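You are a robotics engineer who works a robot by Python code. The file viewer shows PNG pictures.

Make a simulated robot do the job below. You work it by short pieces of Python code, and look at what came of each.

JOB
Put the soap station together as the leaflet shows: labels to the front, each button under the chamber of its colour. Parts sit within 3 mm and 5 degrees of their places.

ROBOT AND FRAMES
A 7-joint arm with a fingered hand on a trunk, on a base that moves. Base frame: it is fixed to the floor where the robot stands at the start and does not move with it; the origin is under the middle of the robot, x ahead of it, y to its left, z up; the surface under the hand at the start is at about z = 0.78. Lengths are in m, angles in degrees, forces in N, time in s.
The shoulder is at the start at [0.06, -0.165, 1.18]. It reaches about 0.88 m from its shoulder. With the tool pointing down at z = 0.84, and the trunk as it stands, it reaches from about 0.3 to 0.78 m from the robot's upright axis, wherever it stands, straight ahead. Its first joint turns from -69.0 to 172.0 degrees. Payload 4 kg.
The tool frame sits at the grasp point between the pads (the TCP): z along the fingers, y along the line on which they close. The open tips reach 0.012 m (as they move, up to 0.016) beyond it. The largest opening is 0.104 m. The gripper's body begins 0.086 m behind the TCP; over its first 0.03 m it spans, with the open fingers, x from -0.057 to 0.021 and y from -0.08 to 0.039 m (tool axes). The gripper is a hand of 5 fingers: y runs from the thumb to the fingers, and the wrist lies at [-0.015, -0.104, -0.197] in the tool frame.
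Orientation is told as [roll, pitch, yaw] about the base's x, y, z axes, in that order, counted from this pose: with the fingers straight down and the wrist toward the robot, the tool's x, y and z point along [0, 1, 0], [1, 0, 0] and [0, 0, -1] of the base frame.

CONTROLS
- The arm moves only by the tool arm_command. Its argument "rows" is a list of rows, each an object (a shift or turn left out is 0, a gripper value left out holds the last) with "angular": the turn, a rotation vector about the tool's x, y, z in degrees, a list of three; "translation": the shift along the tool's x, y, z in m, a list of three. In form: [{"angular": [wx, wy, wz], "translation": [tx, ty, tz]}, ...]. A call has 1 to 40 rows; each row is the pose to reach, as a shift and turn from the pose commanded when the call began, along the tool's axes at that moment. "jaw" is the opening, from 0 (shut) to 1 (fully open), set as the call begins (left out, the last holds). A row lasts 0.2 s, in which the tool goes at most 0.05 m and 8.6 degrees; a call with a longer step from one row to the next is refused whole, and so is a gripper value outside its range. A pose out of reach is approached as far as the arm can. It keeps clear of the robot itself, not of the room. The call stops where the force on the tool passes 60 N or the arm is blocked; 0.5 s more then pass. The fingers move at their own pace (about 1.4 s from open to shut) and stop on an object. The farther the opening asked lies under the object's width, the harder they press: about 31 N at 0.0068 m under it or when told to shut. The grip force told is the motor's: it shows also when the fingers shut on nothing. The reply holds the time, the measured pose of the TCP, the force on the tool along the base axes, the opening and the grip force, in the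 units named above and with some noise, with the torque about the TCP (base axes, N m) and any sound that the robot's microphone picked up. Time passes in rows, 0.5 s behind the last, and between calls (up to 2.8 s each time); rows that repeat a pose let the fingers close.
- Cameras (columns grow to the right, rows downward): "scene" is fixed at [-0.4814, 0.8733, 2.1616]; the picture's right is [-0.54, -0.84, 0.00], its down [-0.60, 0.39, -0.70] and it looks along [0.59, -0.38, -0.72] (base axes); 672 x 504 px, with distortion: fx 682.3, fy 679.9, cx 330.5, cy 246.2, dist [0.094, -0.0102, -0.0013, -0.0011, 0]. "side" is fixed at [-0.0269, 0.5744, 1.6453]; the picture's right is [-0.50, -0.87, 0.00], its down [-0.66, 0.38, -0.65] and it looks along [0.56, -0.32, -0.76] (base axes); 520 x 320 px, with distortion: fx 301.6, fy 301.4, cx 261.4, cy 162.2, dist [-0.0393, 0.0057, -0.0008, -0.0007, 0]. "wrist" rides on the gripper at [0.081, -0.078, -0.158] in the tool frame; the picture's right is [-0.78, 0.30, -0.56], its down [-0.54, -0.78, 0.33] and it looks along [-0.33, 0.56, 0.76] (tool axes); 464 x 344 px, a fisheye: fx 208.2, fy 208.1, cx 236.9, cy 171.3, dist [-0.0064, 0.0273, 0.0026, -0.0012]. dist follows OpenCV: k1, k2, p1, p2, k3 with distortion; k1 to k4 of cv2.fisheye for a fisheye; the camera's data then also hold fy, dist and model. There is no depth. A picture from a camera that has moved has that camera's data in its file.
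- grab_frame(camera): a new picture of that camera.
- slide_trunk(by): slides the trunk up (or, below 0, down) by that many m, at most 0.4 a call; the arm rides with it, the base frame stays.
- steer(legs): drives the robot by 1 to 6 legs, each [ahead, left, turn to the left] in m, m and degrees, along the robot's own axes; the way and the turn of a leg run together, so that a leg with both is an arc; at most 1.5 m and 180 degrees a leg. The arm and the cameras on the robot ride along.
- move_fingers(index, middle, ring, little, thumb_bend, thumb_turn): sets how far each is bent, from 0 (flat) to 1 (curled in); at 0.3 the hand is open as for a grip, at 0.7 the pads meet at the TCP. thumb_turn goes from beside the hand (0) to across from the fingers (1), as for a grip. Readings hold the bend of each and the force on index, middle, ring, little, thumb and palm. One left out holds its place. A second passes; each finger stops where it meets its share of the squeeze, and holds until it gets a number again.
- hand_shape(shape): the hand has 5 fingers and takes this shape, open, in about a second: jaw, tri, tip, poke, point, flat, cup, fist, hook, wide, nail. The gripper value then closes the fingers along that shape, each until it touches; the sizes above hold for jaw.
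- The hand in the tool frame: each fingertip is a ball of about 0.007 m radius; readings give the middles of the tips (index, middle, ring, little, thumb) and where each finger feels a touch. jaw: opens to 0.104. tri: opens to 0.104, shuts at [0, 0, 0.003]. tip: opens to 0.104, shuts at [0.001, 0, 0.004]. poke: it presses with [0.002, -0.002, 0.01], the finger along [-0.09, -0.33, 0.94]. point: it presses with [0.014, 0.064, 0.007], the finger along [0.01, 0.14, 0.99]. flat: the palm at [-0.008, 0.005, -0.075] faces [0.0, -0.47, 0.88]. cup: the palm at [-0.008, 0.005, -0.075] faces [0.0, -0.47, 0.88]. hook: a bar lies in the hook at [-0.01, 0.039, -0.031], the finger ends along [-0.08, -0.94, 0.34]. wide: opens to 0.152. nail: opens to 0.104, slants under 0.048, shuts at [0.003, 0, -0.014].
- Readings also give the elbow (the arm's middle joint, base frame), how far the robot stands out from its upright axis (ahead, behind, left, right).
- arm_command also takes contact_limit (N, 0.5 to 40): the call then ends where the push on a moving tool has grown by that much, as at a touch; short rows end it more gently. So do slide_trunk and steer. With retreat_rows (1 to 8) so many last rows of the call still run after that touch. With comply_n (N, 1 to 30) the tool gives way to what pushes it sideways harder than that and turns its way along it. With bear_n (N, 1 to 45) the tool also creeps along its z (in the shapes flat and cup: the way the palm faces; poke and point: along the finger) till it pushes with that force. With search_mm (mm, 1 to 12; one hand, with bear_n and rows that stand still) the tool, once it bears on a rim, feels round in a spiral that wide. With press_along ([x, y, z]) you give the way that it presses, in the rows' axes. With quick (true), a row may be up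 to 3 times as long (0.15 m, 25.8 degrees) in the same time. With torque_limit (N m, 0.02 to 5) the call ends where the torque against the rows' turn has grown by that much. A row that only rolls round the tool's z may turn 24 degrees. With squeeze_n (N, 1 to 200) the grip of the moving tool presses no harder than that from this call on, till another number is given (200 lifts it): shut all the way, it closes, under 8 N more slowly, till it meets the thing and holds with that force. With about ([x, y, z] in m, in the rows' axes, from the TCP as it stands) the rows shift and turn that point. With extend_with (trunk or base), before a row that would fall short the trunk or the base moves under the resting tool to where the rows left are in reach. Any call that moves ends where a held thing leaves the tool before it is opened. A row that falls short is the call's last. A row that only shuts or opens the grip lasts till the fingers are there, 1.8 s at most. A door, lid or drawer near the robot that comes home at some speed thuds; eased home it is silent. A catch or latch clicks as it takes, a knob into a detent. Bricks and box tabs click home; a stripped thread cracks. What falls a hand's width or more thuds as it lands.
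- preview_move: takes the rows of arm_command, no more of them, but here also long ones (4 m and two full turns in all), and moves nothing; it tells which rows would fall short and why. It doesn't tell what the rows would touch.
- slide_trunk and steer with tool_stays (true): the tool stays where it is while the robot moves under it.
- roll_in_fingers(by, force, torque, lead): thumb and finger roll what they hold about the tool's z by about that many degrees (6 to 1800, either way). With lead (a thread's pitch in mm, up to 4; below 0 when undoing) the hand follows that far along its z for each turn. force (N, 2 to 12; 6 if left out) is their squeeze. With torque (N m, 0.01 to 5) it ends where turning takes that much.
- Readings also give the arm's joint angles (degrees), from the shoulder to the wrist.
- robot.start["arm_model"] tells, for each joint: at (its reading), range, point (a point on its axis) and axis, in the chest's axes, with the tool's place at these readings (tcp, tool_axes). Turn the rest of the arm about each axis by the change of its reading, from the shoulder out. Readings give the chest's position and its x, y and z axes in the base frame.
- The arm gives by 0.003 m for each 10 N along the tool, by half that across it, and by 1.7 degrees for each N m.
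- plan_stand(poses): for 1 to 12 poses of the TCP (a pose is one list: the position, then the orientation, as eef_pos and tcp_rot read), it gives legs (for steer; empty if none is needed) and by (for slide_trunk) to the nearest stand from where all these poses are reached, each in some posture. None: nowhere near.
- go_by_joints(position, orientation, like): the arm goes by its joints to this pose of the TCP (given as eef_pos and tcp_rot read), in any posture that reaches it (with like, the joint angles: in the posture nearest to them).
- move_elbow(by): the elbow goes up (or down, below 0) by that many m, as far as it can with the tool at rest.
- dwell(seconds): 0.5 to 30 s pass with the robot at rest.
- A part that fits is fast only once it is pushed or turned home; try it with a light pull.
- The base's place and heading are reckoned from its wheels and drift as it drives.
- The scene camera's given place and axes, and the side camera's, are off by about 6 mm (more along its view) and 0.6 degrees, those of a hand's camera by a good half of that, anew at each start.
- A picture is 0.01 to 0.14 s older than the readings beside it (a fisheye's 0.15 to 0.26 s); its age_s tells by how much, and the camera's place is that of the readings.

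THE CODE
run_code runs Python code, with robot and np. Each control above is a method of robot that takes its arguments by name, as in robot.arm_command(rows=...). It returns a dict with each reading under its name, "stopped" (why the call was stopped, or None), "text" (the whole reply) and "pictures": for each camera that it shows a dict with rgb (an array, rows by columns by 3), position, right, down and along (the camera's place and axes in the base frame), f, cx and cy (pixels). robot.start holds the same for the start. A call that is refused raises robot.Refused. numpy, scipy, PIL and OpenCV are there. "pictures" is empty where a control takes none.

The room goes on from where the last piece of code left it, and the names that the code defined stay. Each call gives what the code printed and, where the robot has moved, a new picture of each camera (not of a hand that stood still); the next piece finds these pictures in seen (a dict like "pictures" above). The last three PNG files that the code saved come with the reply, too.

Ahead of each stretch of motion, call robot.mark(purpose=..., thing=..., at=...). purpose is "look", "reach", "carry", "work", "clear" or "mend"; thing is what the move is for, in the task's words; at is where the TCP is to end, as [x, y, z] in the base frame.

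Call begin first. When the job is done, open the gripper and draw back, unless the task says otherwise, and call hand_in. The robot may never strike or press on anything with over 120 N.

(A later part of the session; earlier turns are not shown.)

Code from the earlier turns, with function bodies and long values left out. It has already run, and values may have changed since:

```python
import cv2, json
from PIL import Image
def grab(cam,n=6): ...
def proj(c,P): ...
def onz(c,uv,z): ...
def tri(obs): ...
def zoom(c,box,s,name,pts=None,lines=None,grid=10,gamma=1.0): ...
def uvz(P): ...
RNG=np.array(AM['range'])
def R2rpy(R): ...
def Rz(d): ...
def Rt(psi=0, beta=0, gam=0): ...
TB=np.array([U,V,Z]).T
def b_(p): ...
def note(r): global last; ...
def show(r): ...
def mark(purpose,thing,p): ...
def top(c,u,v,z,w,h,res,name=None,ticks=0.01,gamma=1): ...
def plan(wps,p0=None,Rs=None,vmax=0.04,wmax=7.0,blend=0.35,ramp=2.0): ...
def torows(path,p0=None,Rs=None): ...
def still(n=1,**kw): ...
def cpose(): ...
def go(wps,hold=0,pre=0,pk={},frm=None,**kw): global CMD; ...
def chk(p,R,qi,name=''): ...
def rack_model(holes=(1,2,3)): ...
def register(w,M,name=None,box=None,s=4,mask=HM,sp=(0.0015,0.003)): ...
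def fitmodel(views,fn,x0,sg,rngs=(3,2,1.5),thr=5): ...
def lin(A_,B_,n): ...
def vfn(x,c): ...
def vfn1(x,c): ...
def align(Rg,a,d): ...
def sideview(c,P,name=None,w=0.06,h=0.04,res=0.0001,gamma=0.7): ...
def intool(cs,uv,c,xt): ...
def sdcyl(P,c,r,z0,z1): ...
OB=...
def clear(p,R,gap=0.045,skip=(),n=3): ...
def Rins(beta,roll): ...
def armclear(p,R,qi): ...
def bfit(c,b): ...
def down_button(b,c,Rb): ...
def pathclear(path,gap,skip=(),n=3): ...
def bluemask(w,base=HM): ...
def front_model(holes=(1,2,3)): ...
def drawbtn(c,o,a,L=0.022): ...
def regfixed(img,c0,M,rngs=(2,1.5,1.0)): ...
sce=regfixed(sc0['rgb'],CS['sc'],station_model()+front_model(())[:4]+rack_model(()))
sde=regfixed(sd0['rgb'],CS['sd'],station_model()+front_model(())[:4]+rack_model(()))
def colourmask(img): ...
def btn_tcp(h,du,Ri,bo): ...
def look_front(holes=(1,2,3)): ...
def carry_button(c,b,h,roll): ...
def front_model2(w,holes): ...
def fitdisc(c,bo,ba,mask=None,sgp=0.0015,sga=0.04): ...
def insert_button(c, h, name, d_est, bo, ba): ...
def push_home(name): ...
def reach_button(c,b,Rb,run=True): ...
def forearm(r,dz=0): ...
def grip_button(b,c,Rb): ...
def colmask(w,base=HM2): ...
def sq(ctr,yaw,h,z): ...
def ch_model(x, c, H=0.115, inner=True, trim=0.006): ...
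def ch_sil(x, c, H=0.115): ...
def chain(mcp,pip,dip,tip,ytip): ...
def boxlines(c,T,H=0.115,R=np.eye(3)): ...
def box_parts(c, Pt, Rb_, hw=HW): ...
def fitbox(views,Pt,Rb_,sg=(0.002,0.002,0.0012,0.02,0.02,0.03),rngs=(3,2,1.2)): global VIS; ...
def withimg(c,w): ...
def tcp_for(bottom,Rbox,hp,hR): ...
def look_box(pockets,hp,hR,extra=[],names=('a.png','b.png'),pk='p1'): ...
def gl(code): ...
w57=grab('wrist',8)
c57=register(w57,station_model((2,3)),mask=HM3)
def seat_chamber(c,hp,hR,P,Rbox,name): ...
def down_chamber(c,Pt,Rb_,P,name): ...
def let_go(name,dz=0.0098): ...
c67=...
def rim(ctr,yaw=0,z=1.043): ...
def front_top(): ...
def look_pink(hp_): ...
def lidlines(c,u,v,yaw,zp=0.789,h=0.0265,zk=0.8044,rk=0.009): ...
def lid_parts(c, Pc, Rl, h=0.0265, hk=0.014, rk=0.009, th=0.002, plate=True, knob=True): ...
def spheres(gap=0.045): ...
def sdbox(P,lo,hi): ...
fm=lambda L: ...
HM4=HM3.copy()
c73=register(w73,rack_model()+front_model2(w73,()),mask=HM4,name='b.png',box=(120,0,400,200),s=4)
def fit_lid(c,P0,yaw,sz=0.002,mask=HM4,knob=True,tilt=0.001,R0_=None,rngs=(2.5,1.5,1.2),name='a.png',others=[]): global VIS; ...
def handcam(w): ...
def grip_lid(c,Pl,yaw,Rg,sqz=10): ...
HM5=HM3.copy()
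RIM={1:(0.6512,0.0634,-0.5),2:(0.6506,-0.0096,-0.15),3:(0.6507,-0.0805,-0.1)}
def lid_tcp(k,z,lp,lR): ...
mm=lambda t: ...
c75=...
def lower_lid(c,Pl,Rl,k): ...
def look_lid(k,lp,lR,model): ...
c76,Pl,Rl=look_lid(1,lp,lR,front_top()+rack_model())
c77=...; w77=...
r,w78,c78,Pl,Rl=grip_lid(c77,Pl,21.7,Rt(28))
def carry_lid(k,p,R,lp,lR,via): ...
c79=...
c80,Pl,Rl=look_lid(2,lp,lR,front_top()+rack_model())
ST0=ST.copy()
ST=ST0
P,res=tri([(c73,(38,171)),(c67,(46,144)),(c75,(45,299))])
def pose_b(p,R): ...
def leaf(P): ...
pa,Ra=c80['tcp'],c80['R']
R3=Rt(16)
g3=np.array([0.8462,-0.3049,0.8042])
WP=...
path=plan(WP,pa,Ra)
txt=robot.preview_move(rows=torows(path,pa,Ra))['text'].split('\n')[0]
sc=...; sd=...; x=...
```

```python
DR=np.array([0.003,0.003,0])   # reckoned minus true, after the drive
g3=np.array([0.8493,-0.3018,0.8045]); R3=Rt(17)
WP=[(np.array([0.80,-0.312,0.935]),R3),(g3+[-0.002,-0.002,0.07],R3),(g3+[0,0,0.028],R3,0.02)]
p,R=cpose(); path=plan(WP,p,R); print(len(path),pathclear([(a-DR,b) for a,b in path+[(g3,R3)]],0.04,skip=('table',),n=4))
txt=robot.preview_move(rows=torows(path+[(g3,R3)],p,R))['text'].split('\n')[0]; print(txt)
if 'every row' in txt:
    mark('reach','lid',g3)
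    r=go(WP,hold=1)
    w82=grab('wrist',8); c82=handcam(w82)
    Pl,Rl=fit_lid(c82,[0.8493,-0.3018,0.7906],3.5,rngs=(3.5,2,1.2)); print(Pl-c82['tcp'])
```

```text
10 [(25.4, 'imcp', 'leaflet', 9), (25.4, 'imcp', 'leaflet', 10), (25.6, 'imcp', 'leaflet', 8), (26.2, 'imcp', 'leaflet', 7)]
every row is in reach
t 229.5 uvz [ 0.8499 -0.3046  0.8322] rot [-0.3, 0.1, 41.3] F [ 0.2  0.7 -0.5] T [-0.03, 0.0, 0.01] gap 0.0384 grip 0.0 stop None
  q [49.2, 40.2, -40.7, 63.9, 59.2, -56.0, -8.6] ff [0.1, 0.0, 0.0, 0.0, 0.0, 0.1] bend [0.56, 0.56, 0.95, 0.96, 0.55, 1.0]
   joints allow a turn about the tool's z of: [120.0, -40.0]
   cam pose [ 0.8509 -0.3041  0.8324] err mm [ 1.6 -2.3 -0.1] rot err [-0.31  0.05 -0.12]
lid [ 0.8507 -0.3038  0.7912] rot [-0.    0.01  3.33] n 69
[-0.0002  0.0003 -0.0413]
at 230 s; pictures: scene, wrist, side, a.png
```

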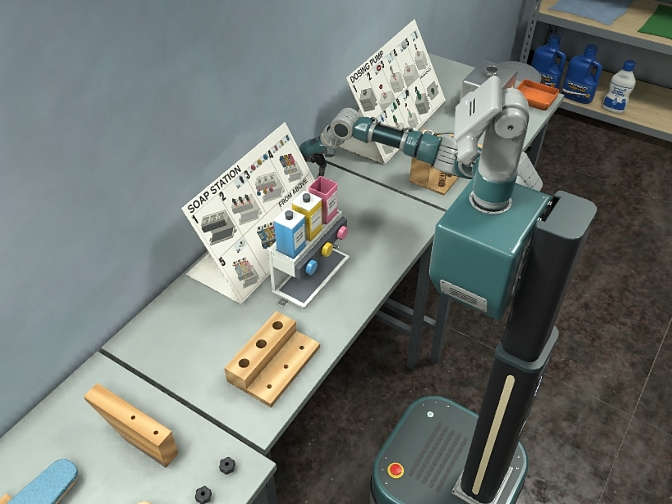

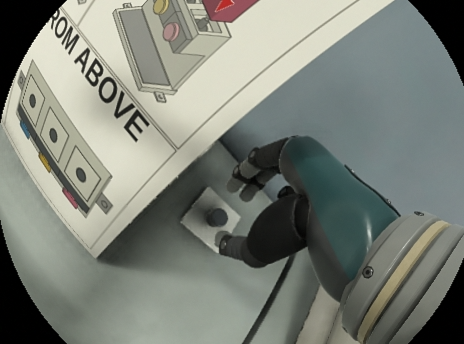

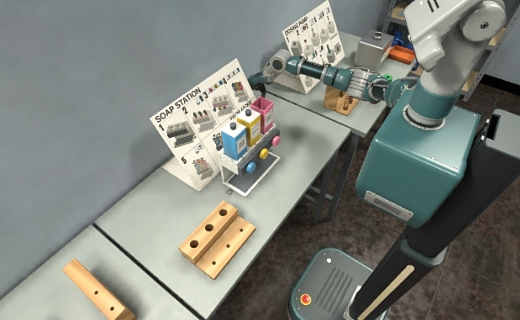

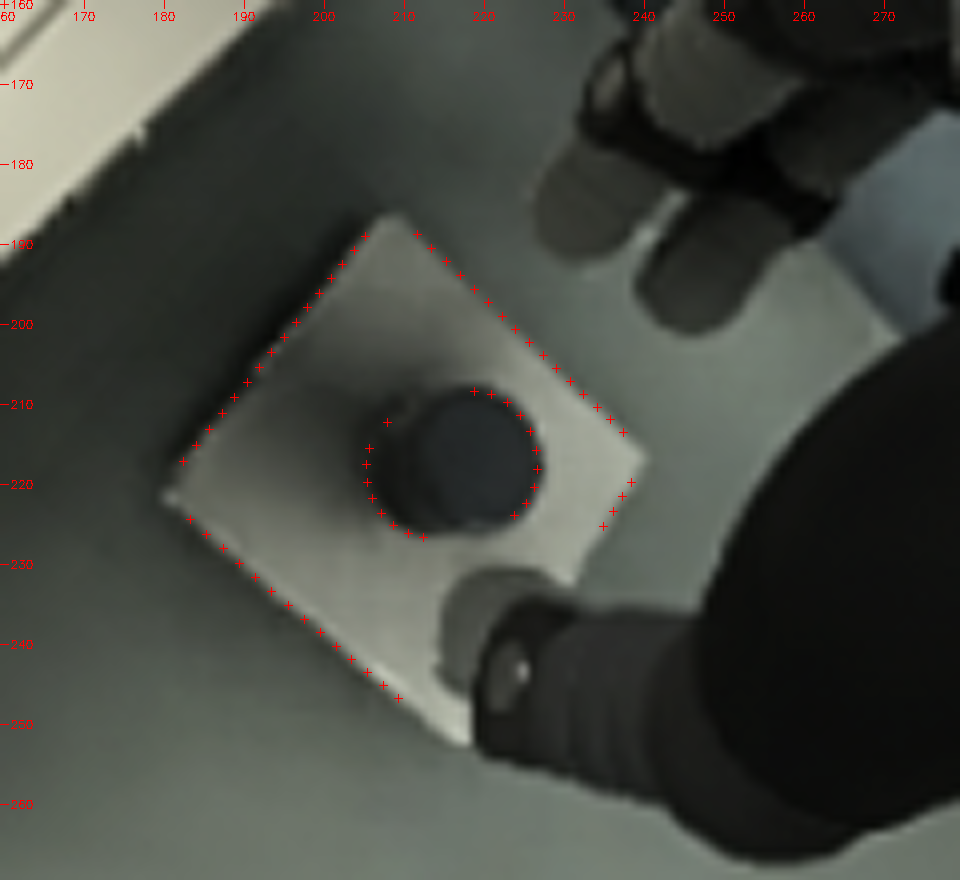

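```python
KN=np.array([0.0002,0.0003,0.0134])
r,w83,c83,Pl,Rl=grip_lid(c82,Pl,3.3,Rt(17))
if r['finger_gap']<0.02 and r['finger forces'][4]<4:
    r=still(1)
```

```text
t 231.1 uvz [ 0.8492 -0.3031  0.805 ] rot [0.2, -0.1, 41.3] F [ 0.4 -0.4 -0.5] T [0.02, 0.0, 0.0] gap 0.0384 grip 0.1 stop None
  q [47.7, 38.6, -40.6, 60.7, 59.7, -53.0, -10.9] ff [0.0, 0.0, 0.0, 0.0, 0.1, 0.0] bend [0.56, 0.56, 0.95, 0.96, 0.55, 1.0]
   joints allow a turn about the tool's z of: [110.0, -40.0]
   cam pose [ 0.8496 -0.3015  0.8059] err mm [-0.9  2.5  1.3] rot err [ 0.26  0.05 -0.03]
lid [ 0.8486 -0.3011  0.7937] rot [0.   0.   3.46] n 45
knob err (tool) [ 0.0005 -0.0011 -0.0012] ff [0.0, 0.0, 0.0, 0.0, 0.1, 0.0]
t 232.8 uvz [ 0.8492 -0.3031  0.8054] rot [0.2, 0.0, 41.3] F [ 0.1 -0.3 -0.3] T [-0.01, 0.02, 0.01] gap 0.0131 grip 5.8 stop None
  q [47.7, 38.6, -40.6, 60.7, 59.7, -53.0, -11.0] ff [1.8, 3.1, 0.0, 0.0, 4.7, 0.1] bend [0.66, 0.65, 0.96, 0.97, 0.65, 1.0]
   mean force: [0.06, -0.1, 0.08] | touch: [[0.0056, 0.0074, 0.0042], [-0.0067, 0.0093, 0.0026], -, -, [-0.0009, -0.0101, 0.0033]] | joints allow a turn about the tool's z of: [110.0, -40.0]
[[0.0088, 0.0118, 0.0042], [-0.0086, 0.0138, 0.0036], [-0.0249, -0.0072, -0.0563], [-0.0364, -0.0078, -0.0627], [-0.0003, -0.0153, 0.0034]]
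lid [ 0.8476 -0.3013  0.7937] rot [-0.08 -0.05  3.85] n 23
in hand [ 0.0013 -0.002   0.0116]
at 233 s; pictures: scene, wrist, side, a.png, b.png
```

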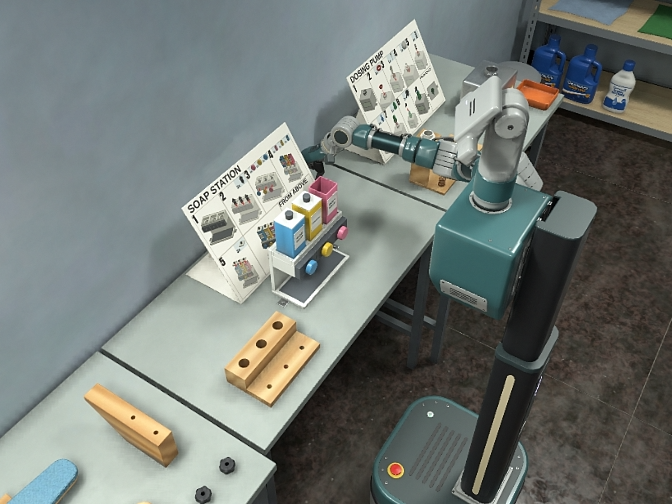

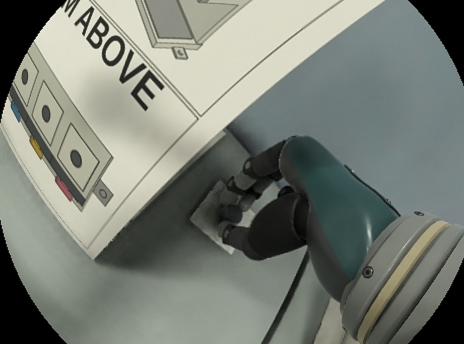

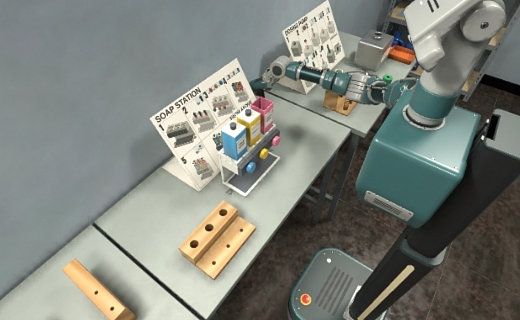

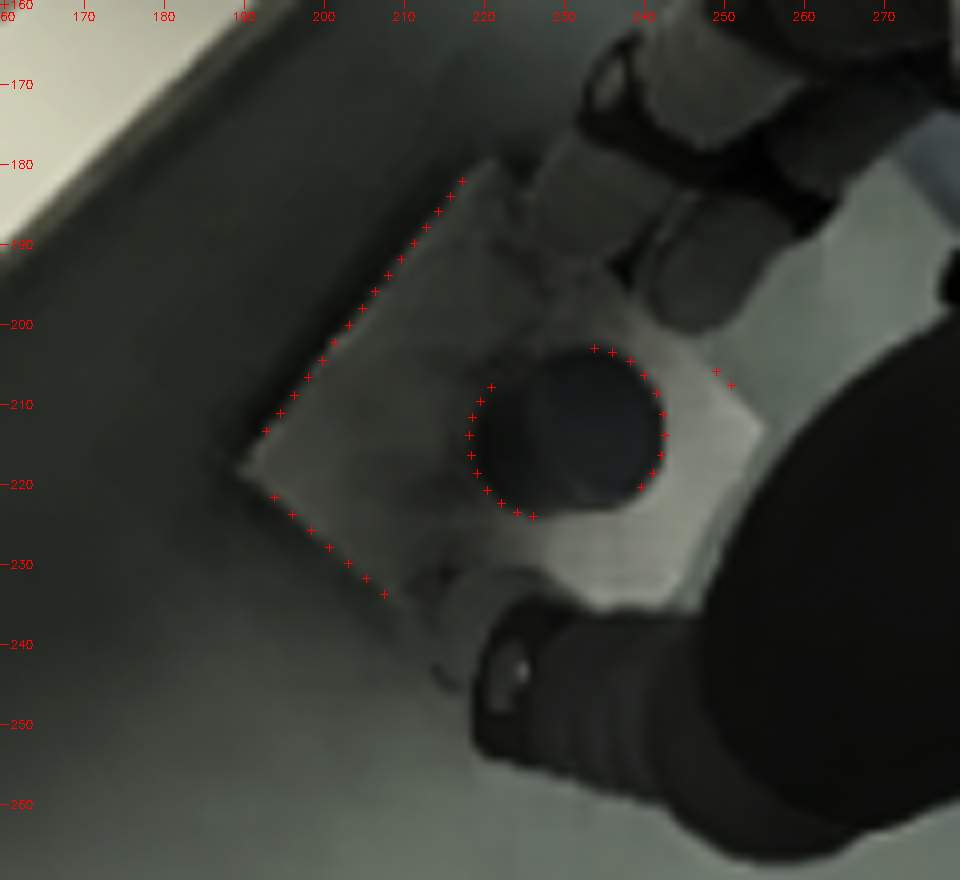

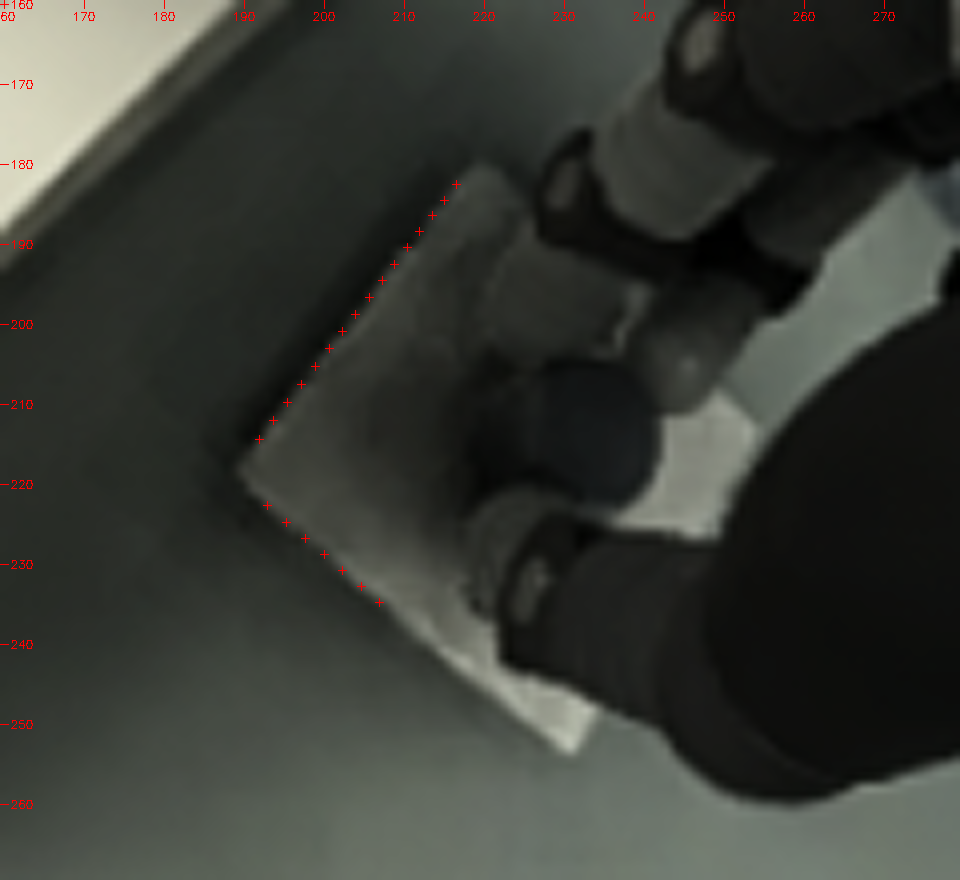

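```python
c=c83; Pl,Rl=fit_lid(c,c['tcp']+c['R']@np.array([0,-0.001,0.0134]),3.8,sz=0.0002,knob=False,tilt=0.005,name=None,mask=HM5)
p,R=c['tcp'],c['R']; lp=R.T@(Pl-p); lR=R.T@Rz(3.6); print(lp)
DR=np.array([0.0035,0.002,0])
x,_=fitmodel([(c80,HM5),(c79,HM5),(c76,HM5)],lambda x,c:[rim(x[:2],x[3],x[2])[i] for i in (1,2)],[0.6507,-0.0805,1.0437,0],(0.002,0.002,0.001,2),rngs=(1.5,1.2)); print('pink rim',x)
r=carry_lid(3,p-DR,R,lp,lR,[((0.815,-0.315,0.90),0.1),((0.74,-0.285,1.03),0.4),((0.675,-0.17,1.105),0.8)])
_grab=grab
def grab(cam,n=6):
    w=_grab(cam,n)
    if cam=='wrist': w['position']=np.array(w['position'])-b_(DR)
    return w
c84,Pl,Rl=look_lid(3,lp,lR,front_top()+rack_model())
w84=grab('wrist',8)
zoom(w84,(0,60,300,320),4,'c.png',gamma=0.9,lines=[proj(c84,m[0]@TB.T) for m in front_top()+rack_model()]+[proj(c84,np.array(sq(RIM[k],RIM[k][2],0.0264,1.0477)*2)@TB.T) for k in (1,2)])
```

```text
lid [ 0.8482 -0.3016  0.7919] rot [-0.01 -0.    3.74] n 23
[ 0.0008 -0.0014  0.0134]
pink rim [ 0.6511 -0.0814  1.0443  0.0817]
18 [(18.9, 'itip', 'chambers', 17), (21.7, 'mtip', 'chambers', 16), (24.8, 'imcp', 'leaflet', 0)]
[6, 17, 32, 37, 36, 29, 30, 53, 78, 100, 76, 55, 39, 34, 30, 19, 11, 8]
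every row is in reach
t 237.6 uvz [ 0.653  -0.0801  1.0722] rot [0.1, 0.1, 37.9] F [ 0.3 -0.9  0.5] T [0.0, 0.01, 0.04] gap 0.0125 grip 9.7 stop None
  q [68.6, 40.0, -49.0, 123.5, 56.8, -101.0, 51.8] ff [3.1, 6.3, 0.0, 0.0, 9.0, 0.0] bend [0.67, 0.66, 1.0, 1.0, 0.65, 1.0]
   touch: [[0.0056, 0.0066, 0.0031], [-0.0069, 0.0081, 0.0039], -, -, [-0.0015, -0.0086, 0.002]] | joints allow a turn about the tool's z of: [140.0, -210.0]
   cam pose [ 0.6541 -0.0796  1.072 ] err mm [ 1.8  1.4 -2.4] rot err [-0.15  0.    0.33]
reg n 223 med 0.09 tcp [ 0.652  -0.0811  1.0721] vs read [1.4 0.4 0.2] rot [0.   0.03 0.22]
lid [ 0.6517 -0.0812  1.0588] rot [-0.02 -0.06 -1.51] n 23
in hand [ 0.     -0.0003  0.0134] off [ 0.001  -0.0007]
at 238 s; pictures: scene, wrist, side, a.png, b.png, c.png
```

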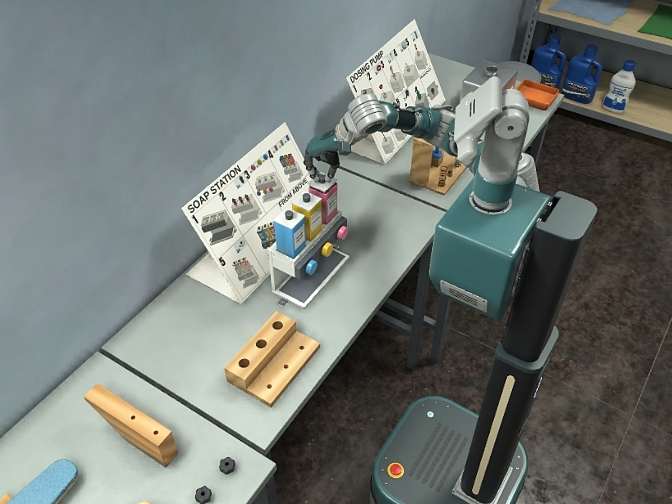

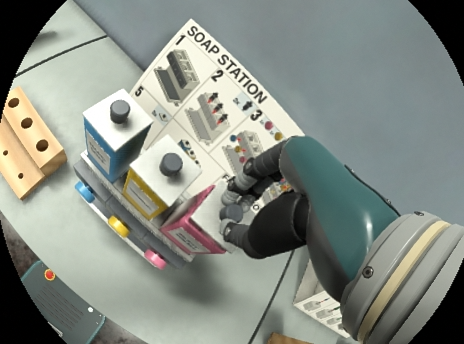

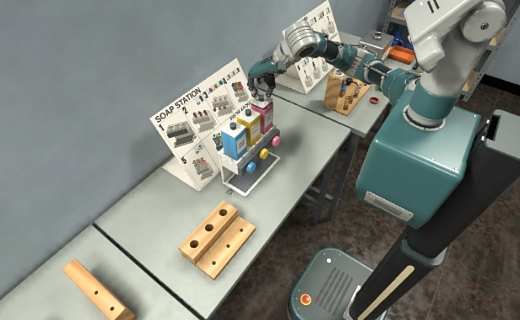

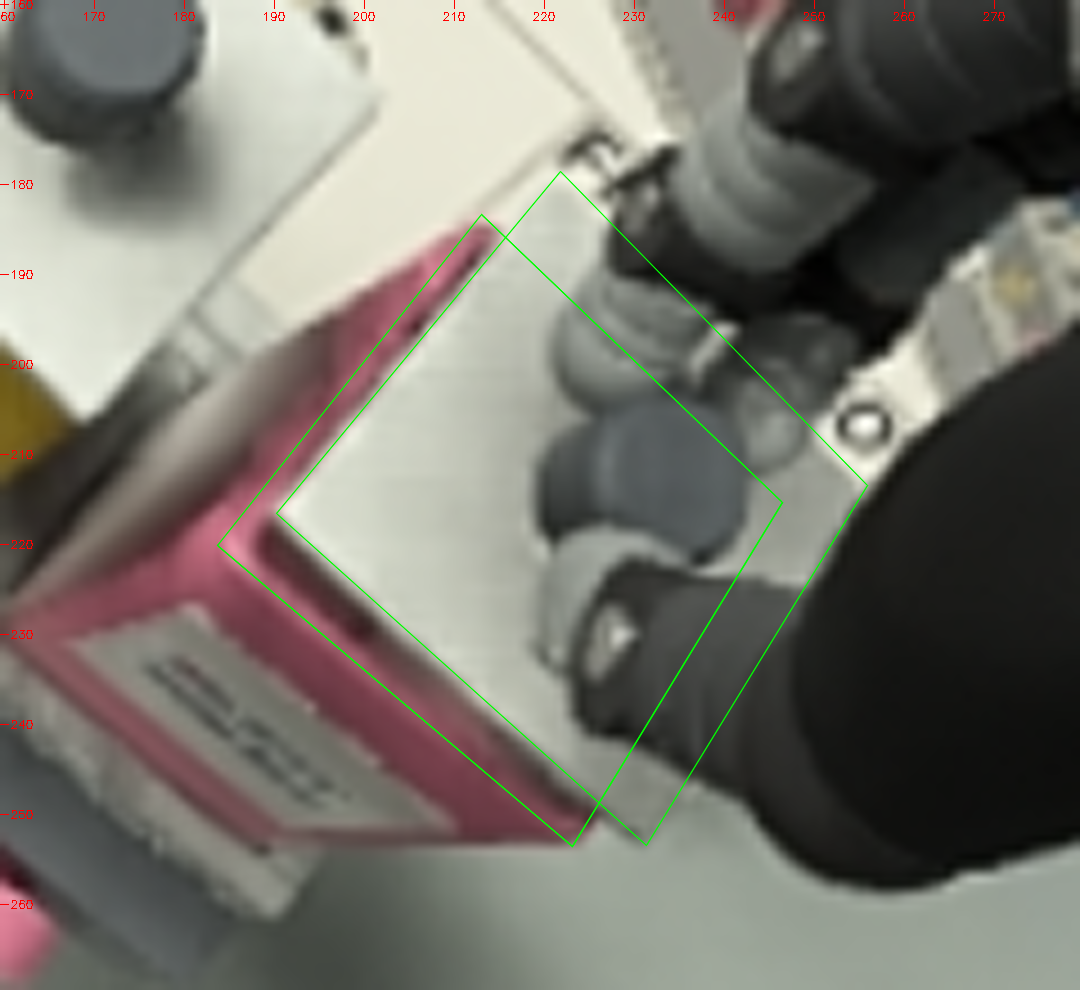

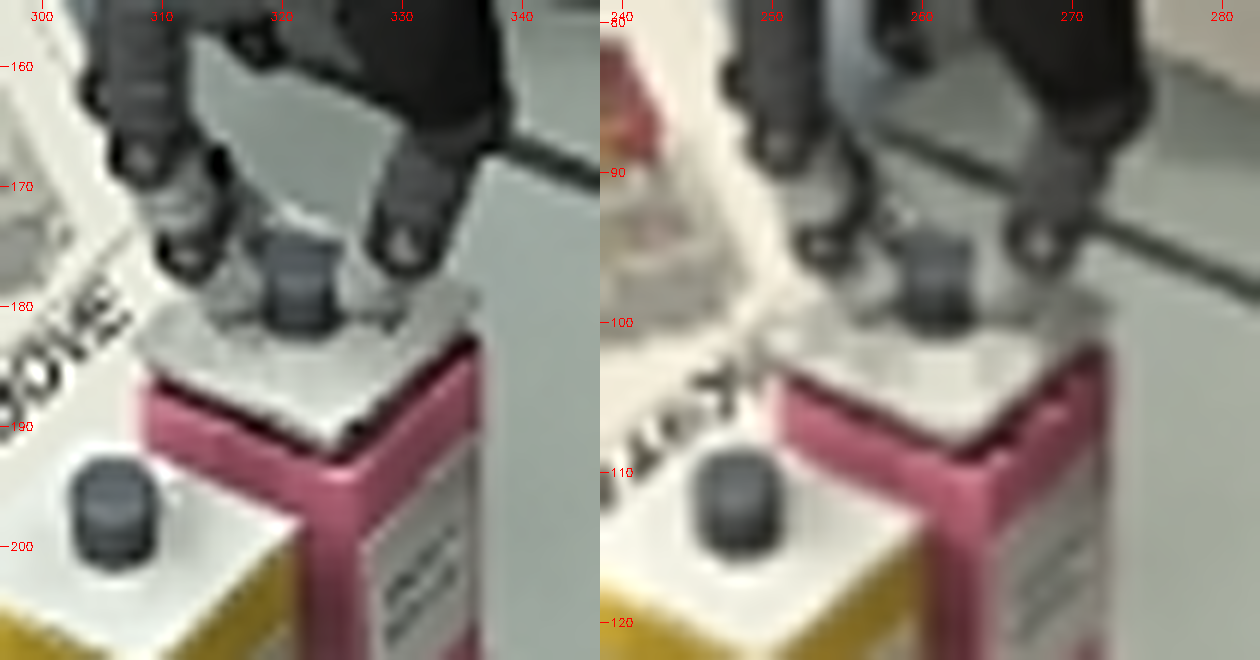

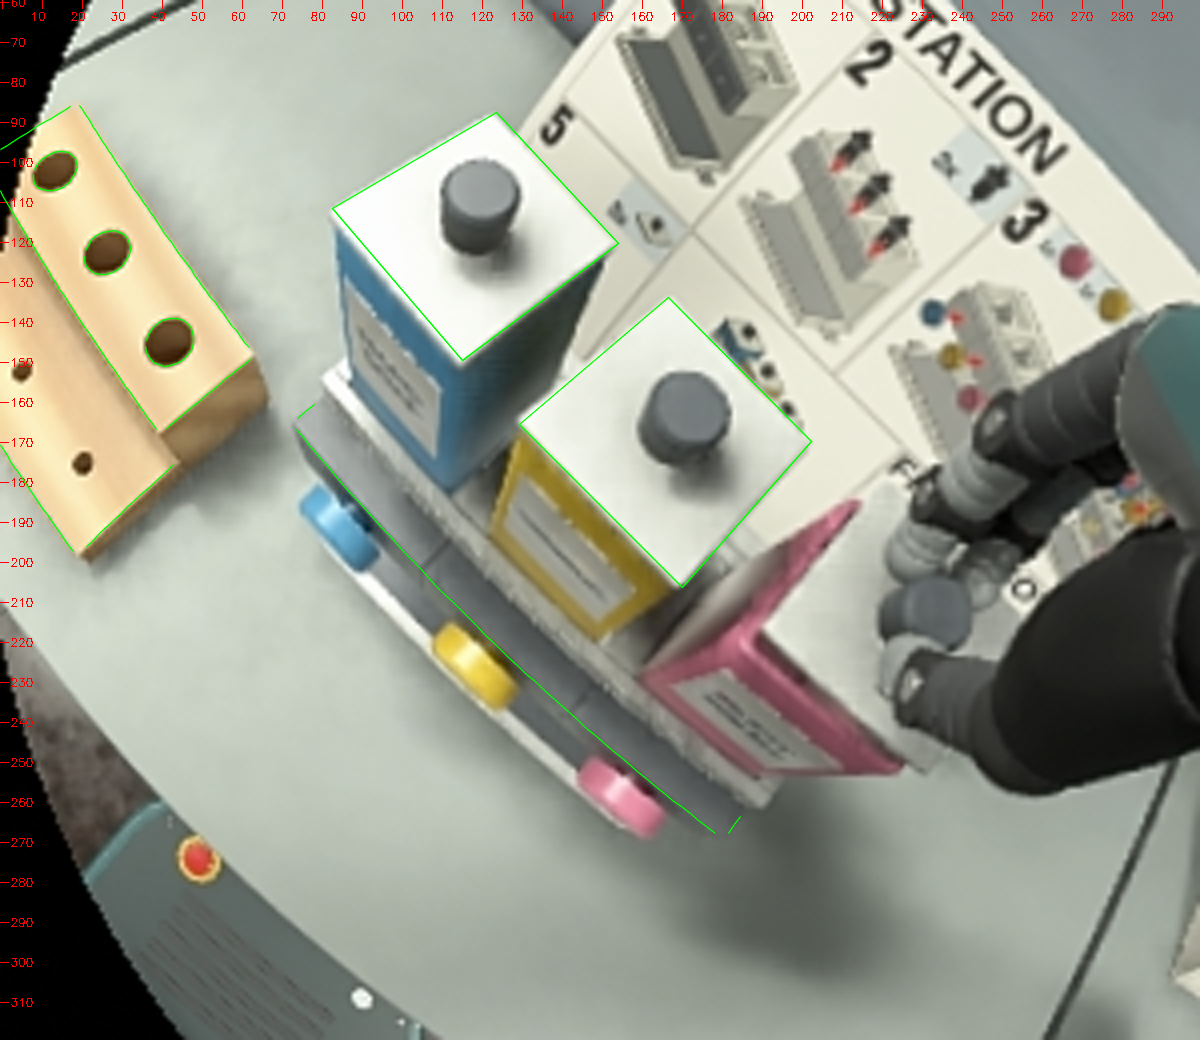

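```python
RIM[3]=(0.6510,-0.0809,0.0)
r,lp,lR=lower_lid(c84,Pl,Rl,3)
c85,Pl,Rl=look_lid(3,lp,lR,front_top()+rack_model())
```

```text
t 239.4 uvz [ 0.6538 -0.0799  1.0648] rot [0.2, -0.2, 39.4] F [0.7 0.5 1.7] T [-0.01, 0.02, -0.01] gap 0.0126 grip 10.2 stop stopped in row 6: the force on the tool changed by as much as was asked; the commanded pose now lies on the row's line, as far along as the tool got
  q [67.2, 40.8, -48.9, 123.9, 56.4, -99.1, 50.5] ff [3.7, 6.3, 0.0, 0.0, 9.6, 0.0] bend [0.67, 0.66, 1.0, 1.0, 0.64, 1.0]
   touch: [[0.0053, 0.0074, 0.0041], [-0.0075, 0.0086, 0.0032], -, -, [-0.0015, -0.0087, 0.0019]] | joints allow a turn about the tool's z of: [140.0, -210.0] | heard: snap | stopped in row 6: the force on the tool changed by as much as was asked; the commanded pose now lies on the row's line, as far along as the tool got
   cam pose [ 0.6537 -0.0789  1.0651] err mm [2.4 2.  8.7] rot err [0.13 0.02 0.1 ]
reg n 229 med 0.09 tcp [ 0.6522 -0.0806  1.0647] vs read [ 2.   0.3 -0.4] rot [-0.03  0.15  0.27]
lid [ 0.6524 -0.0806  1.0513] rot [ 0.2  -0.1   0.18] n 23
in hand [-0.0001  0.0001  0.0134] off [0.0014 0.0003]
at 239 s; pictures: scene, wrist, side, a.png, b.png
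```

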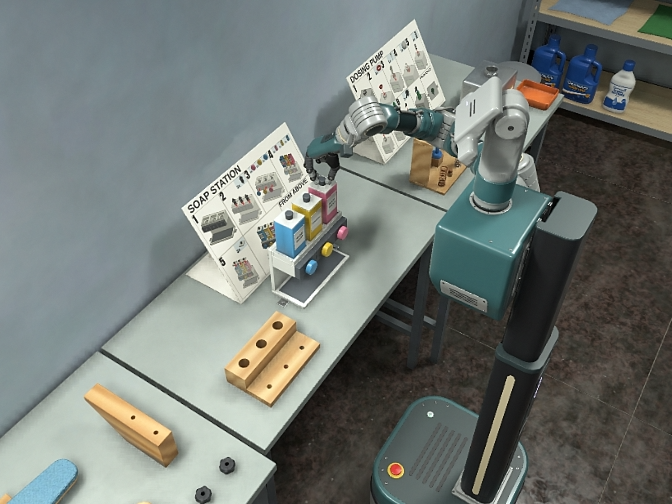

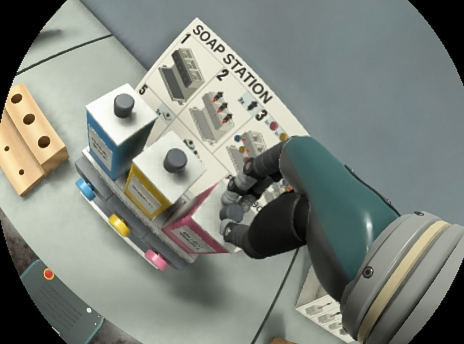

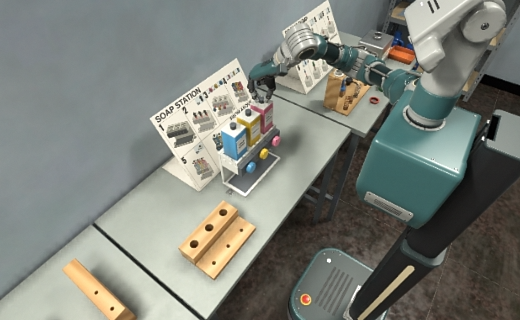

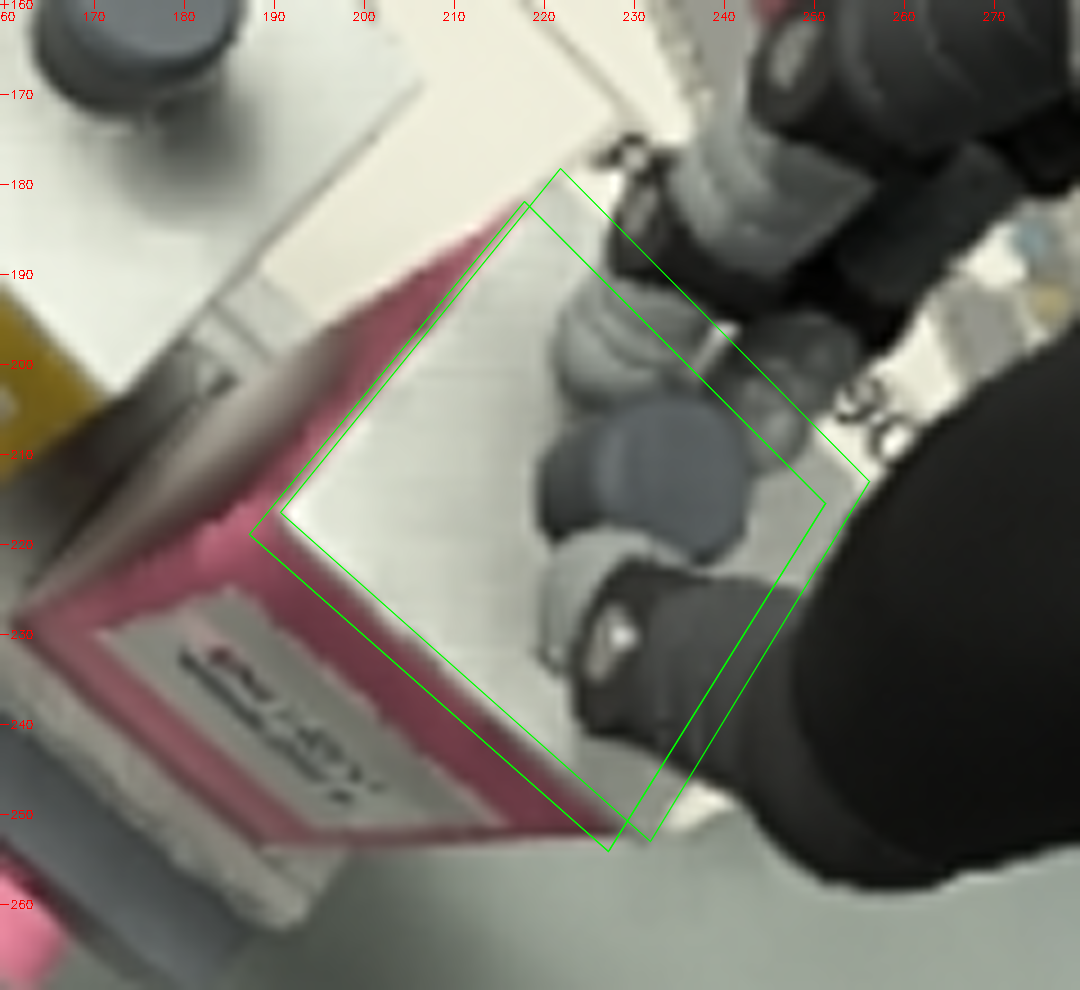

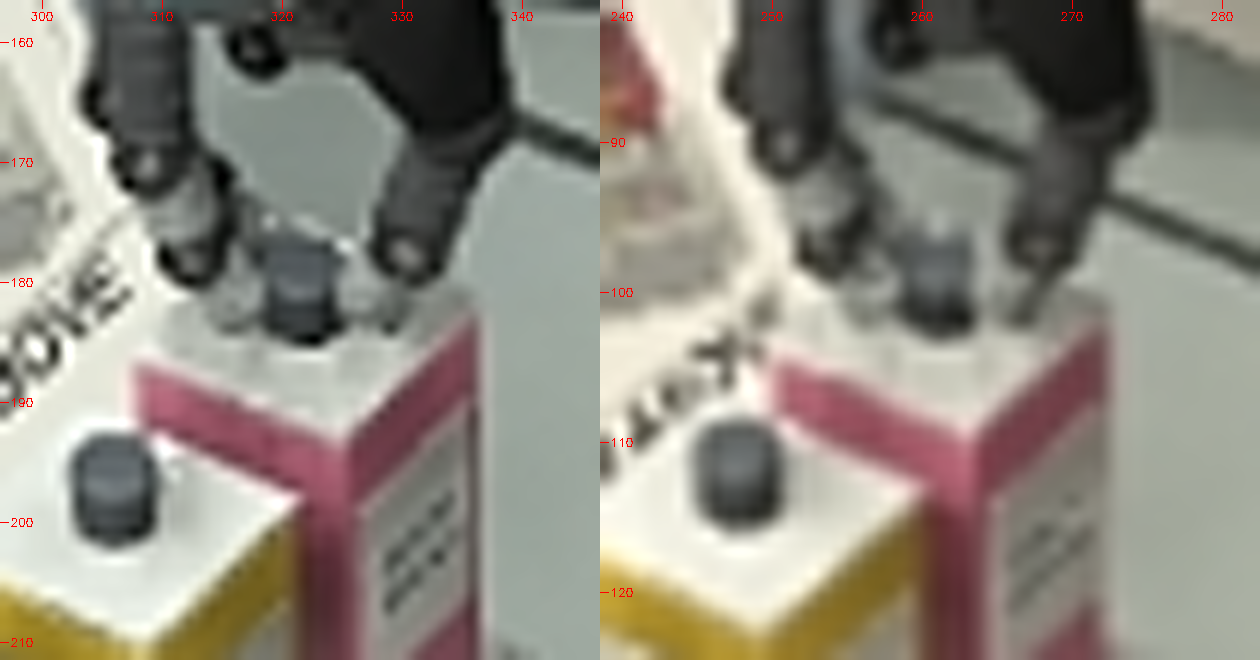

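```python
pa,Ra=c85['tcp'],c85['R']
mark('work','lid',pa-[0,0,0.004])
r=go([(pa+[-0.0008,0,-0.009],Ra,0.002)],frm=(pa,Ra),pk=dict(ramp=0.5),contact_limit=8)
c86,Pl,Rl=look_lid(3,lp,lR,front_top()+rack_model())
```

```text
t 241.0 uvz [ 0.6534 -0.0802  1.0637] rot [0.2, -0.1, 39.4] F [-0.   0.9  1.4] T [-0.01, 0.0, -0.01] gap 0.0127 grip 10.2 stop stopped in row 6: the force on the tool changed by as much as was asked; the commanded pose now lies on the row's line, as far along as the tool got
  q [67.0, 40.8, -48.9, 124.0, 56.3, -99.0, 50.5] ff [3.6, 6.3, 0.1, 0.1, 9.1, 0.1] bend [0.67, 0.67, 1.0, 1.0, 0.64, 1.0]
   touch: [[0.005, 0.0062, 0.0039], [-0.0072, 0.0077, 0.0017], -, -, [-0.0017, -0.0094, 0.0015]] | joints allow a turn about the tool's z of: [140.0, -210.0] | stopped in row 6: the force on the tool changed by as much as was asked; the commanded pose now lies on the row's line, as far along as the tool got
   cam pose [ 0.6537 -0.0803  1.0641] err mm [2.3 0.2 8.4] rot err [-0.02  0.    0.22]
reg n 227 med 0.10 tcp [ 0.6522 -0.0814  1.0636] vs read [ 2.1  1.  -0.5] rot [0.01 0.08 0.21]
lid [ 0.6526 -0.0816  1.0502] rot [ 0.25 -0.2  -0.16] n 23
in hand [-0.0003  0.0002  0.0134] off [ 0.0016 -0.0007]
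at 241 s; pictures: scene, wrist, side, a.png, b.png
```

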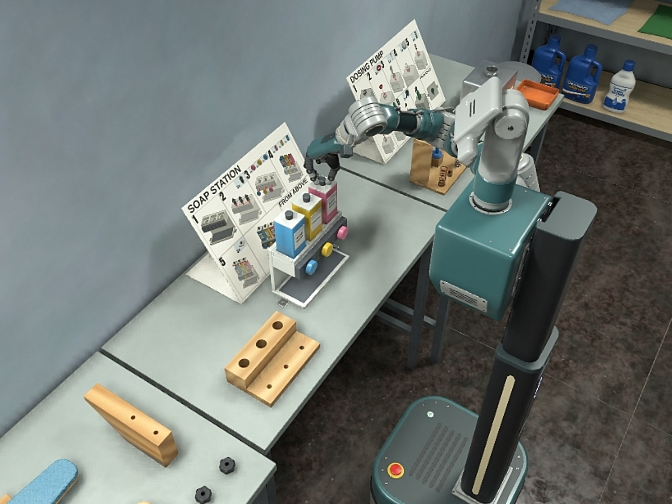

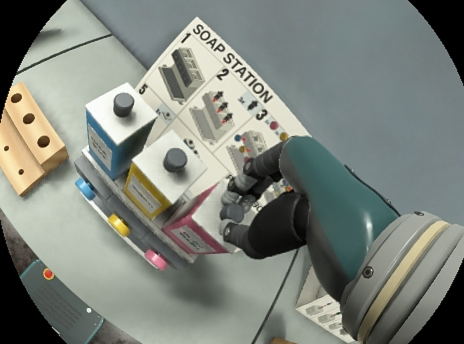

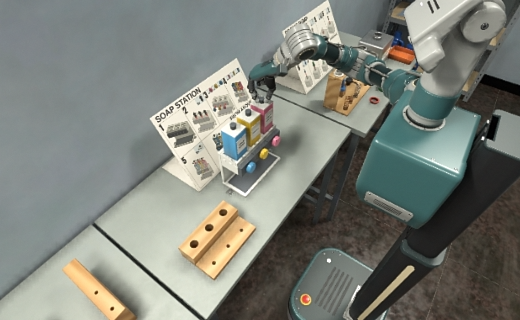

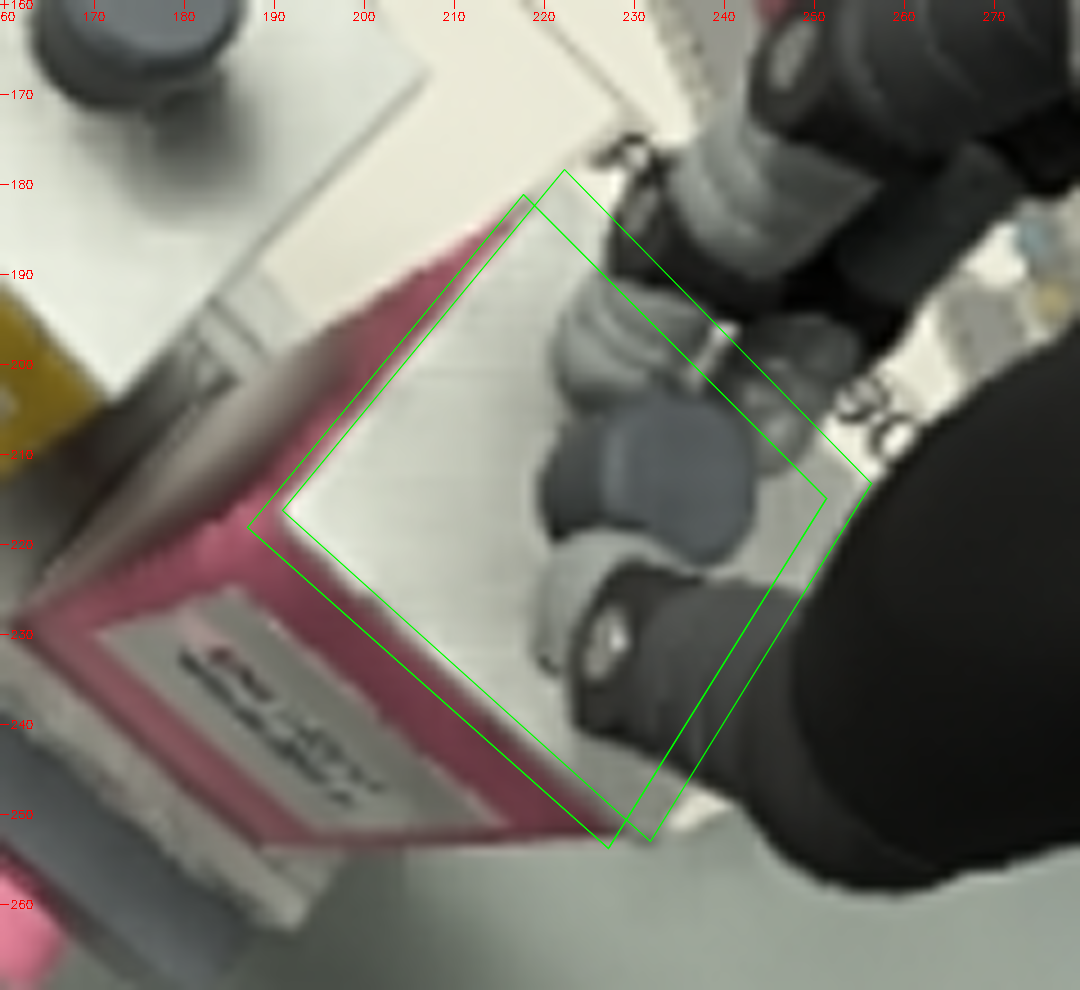

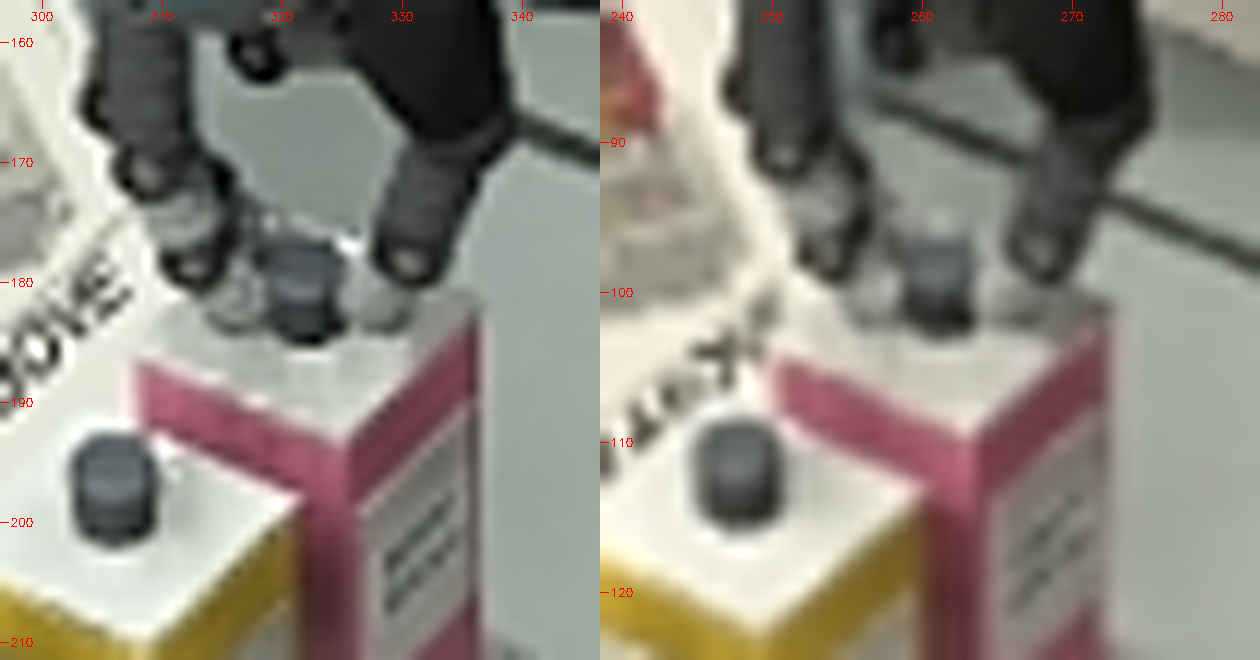

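```python
sc2=grab('scene',16); sd2=grab('side',16); w86=grab('wrist',12)
Image.fromarray(np.hstack([zoom(sc,(300,170,350,235),11,None,gamma=0.8),zoom(sc2,(300,170,350,235),11,None,gamma=0.8)])).save('a.png')
def shift(a,b,box):
    x0,y0,x1,y1=box; f=lambda im:cv2.GaussianBlur(np.log(im['rgb'].astype(np.float32).mean(2)+5),(0,0),0.7)
    A,B=f(a),f(b); gy,gx=np.mgrid[y0:y1,x0:x1].astype(np.float32); t=A[y0:y1,x0:x1]; t=t-t.mean()
    def res(d):
        s=cv2.remap(B,gx+np.float32(d[0]),gy+np.float32(d[1]),cv2.INTER_CUBIC); s=s-s.mean(); return (s/s.std()-t/t.std()).ravel()
    best=min(((float((res((dx,dy))**2).mean()),dx,dy) for dx in np.arange(-1.5,1.6,0.1) for dy in np.arange(-2,2.1,0.1))); return np.round(best,2)
print('pink label',shift(sc,sc2,(326,193,336,214)),'yellow label',shift(sc,sc2,(311,210,321,230)),'side pink',shift(sd,sd2,(264,109,272,126)))
print('px per mm z',(proj(sce,b_([0.625,-0.08,1.001]))-proj(sce,b_([0.625,-0.08,1.0]))))
c86=register(w86,front_top()+rack_model(),mask=HM5)
for k in (1,2,3):
    VIS={}
    x,pp=fitmodel([(c86,HM5),(withimg(sce,sc2),None),(withimg(sde,sd2),None)],lambda x,c:lid_parts(c,x[:3],Rz(x[3]),0.0264,0.015,0.0087,0.002,knob=(k<3)),[RIM[k][0],RIM[k][1],1.048,0],[0.003,0.003,0.003,3],rngs=(1.5,1.2,1.0)); print(k,x)
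LLd=[np.array(sq(RIM[k],RIM[k][2],0.0264,1.045)*2) for k in (1,2,3)]
Image.fromarray(np.hstack([zoom(sc2,(270,165,345,240),9,None,gamma=0.9,lines=[proj(sce,x@TB.T) for x in LLd]),zoom(sd2,(218,90,278,144),12.5,None,gamma=0.9,lines=[proj(sde,x@TB.T) for x in LLd])])).save('b.png')
```

```text
pink label [ 0.46 -0.7   0.2 ] yellow label [ 0.13 -0.3   0.8 ] side pink [ 0.54 -0.6   0.6 ]
px per mm z [[ 0.0006 -0.2938]]
reg n 226 med 0.10 tcp [ 0.6523 -0.0814  1.0636] vs read [ 2.1  0.9 -0.5] rot [0.01 0.08 0.21]
1 [ 0.6506  0.0634  1.0483 -0.0448]
2 [ 0.6512 -0.0095  1.0484 -0.5805]
3 [ 0.6543 -0.0823  1.0468 -0.0396]
at 241 s; pictures: a.png, b.png
```

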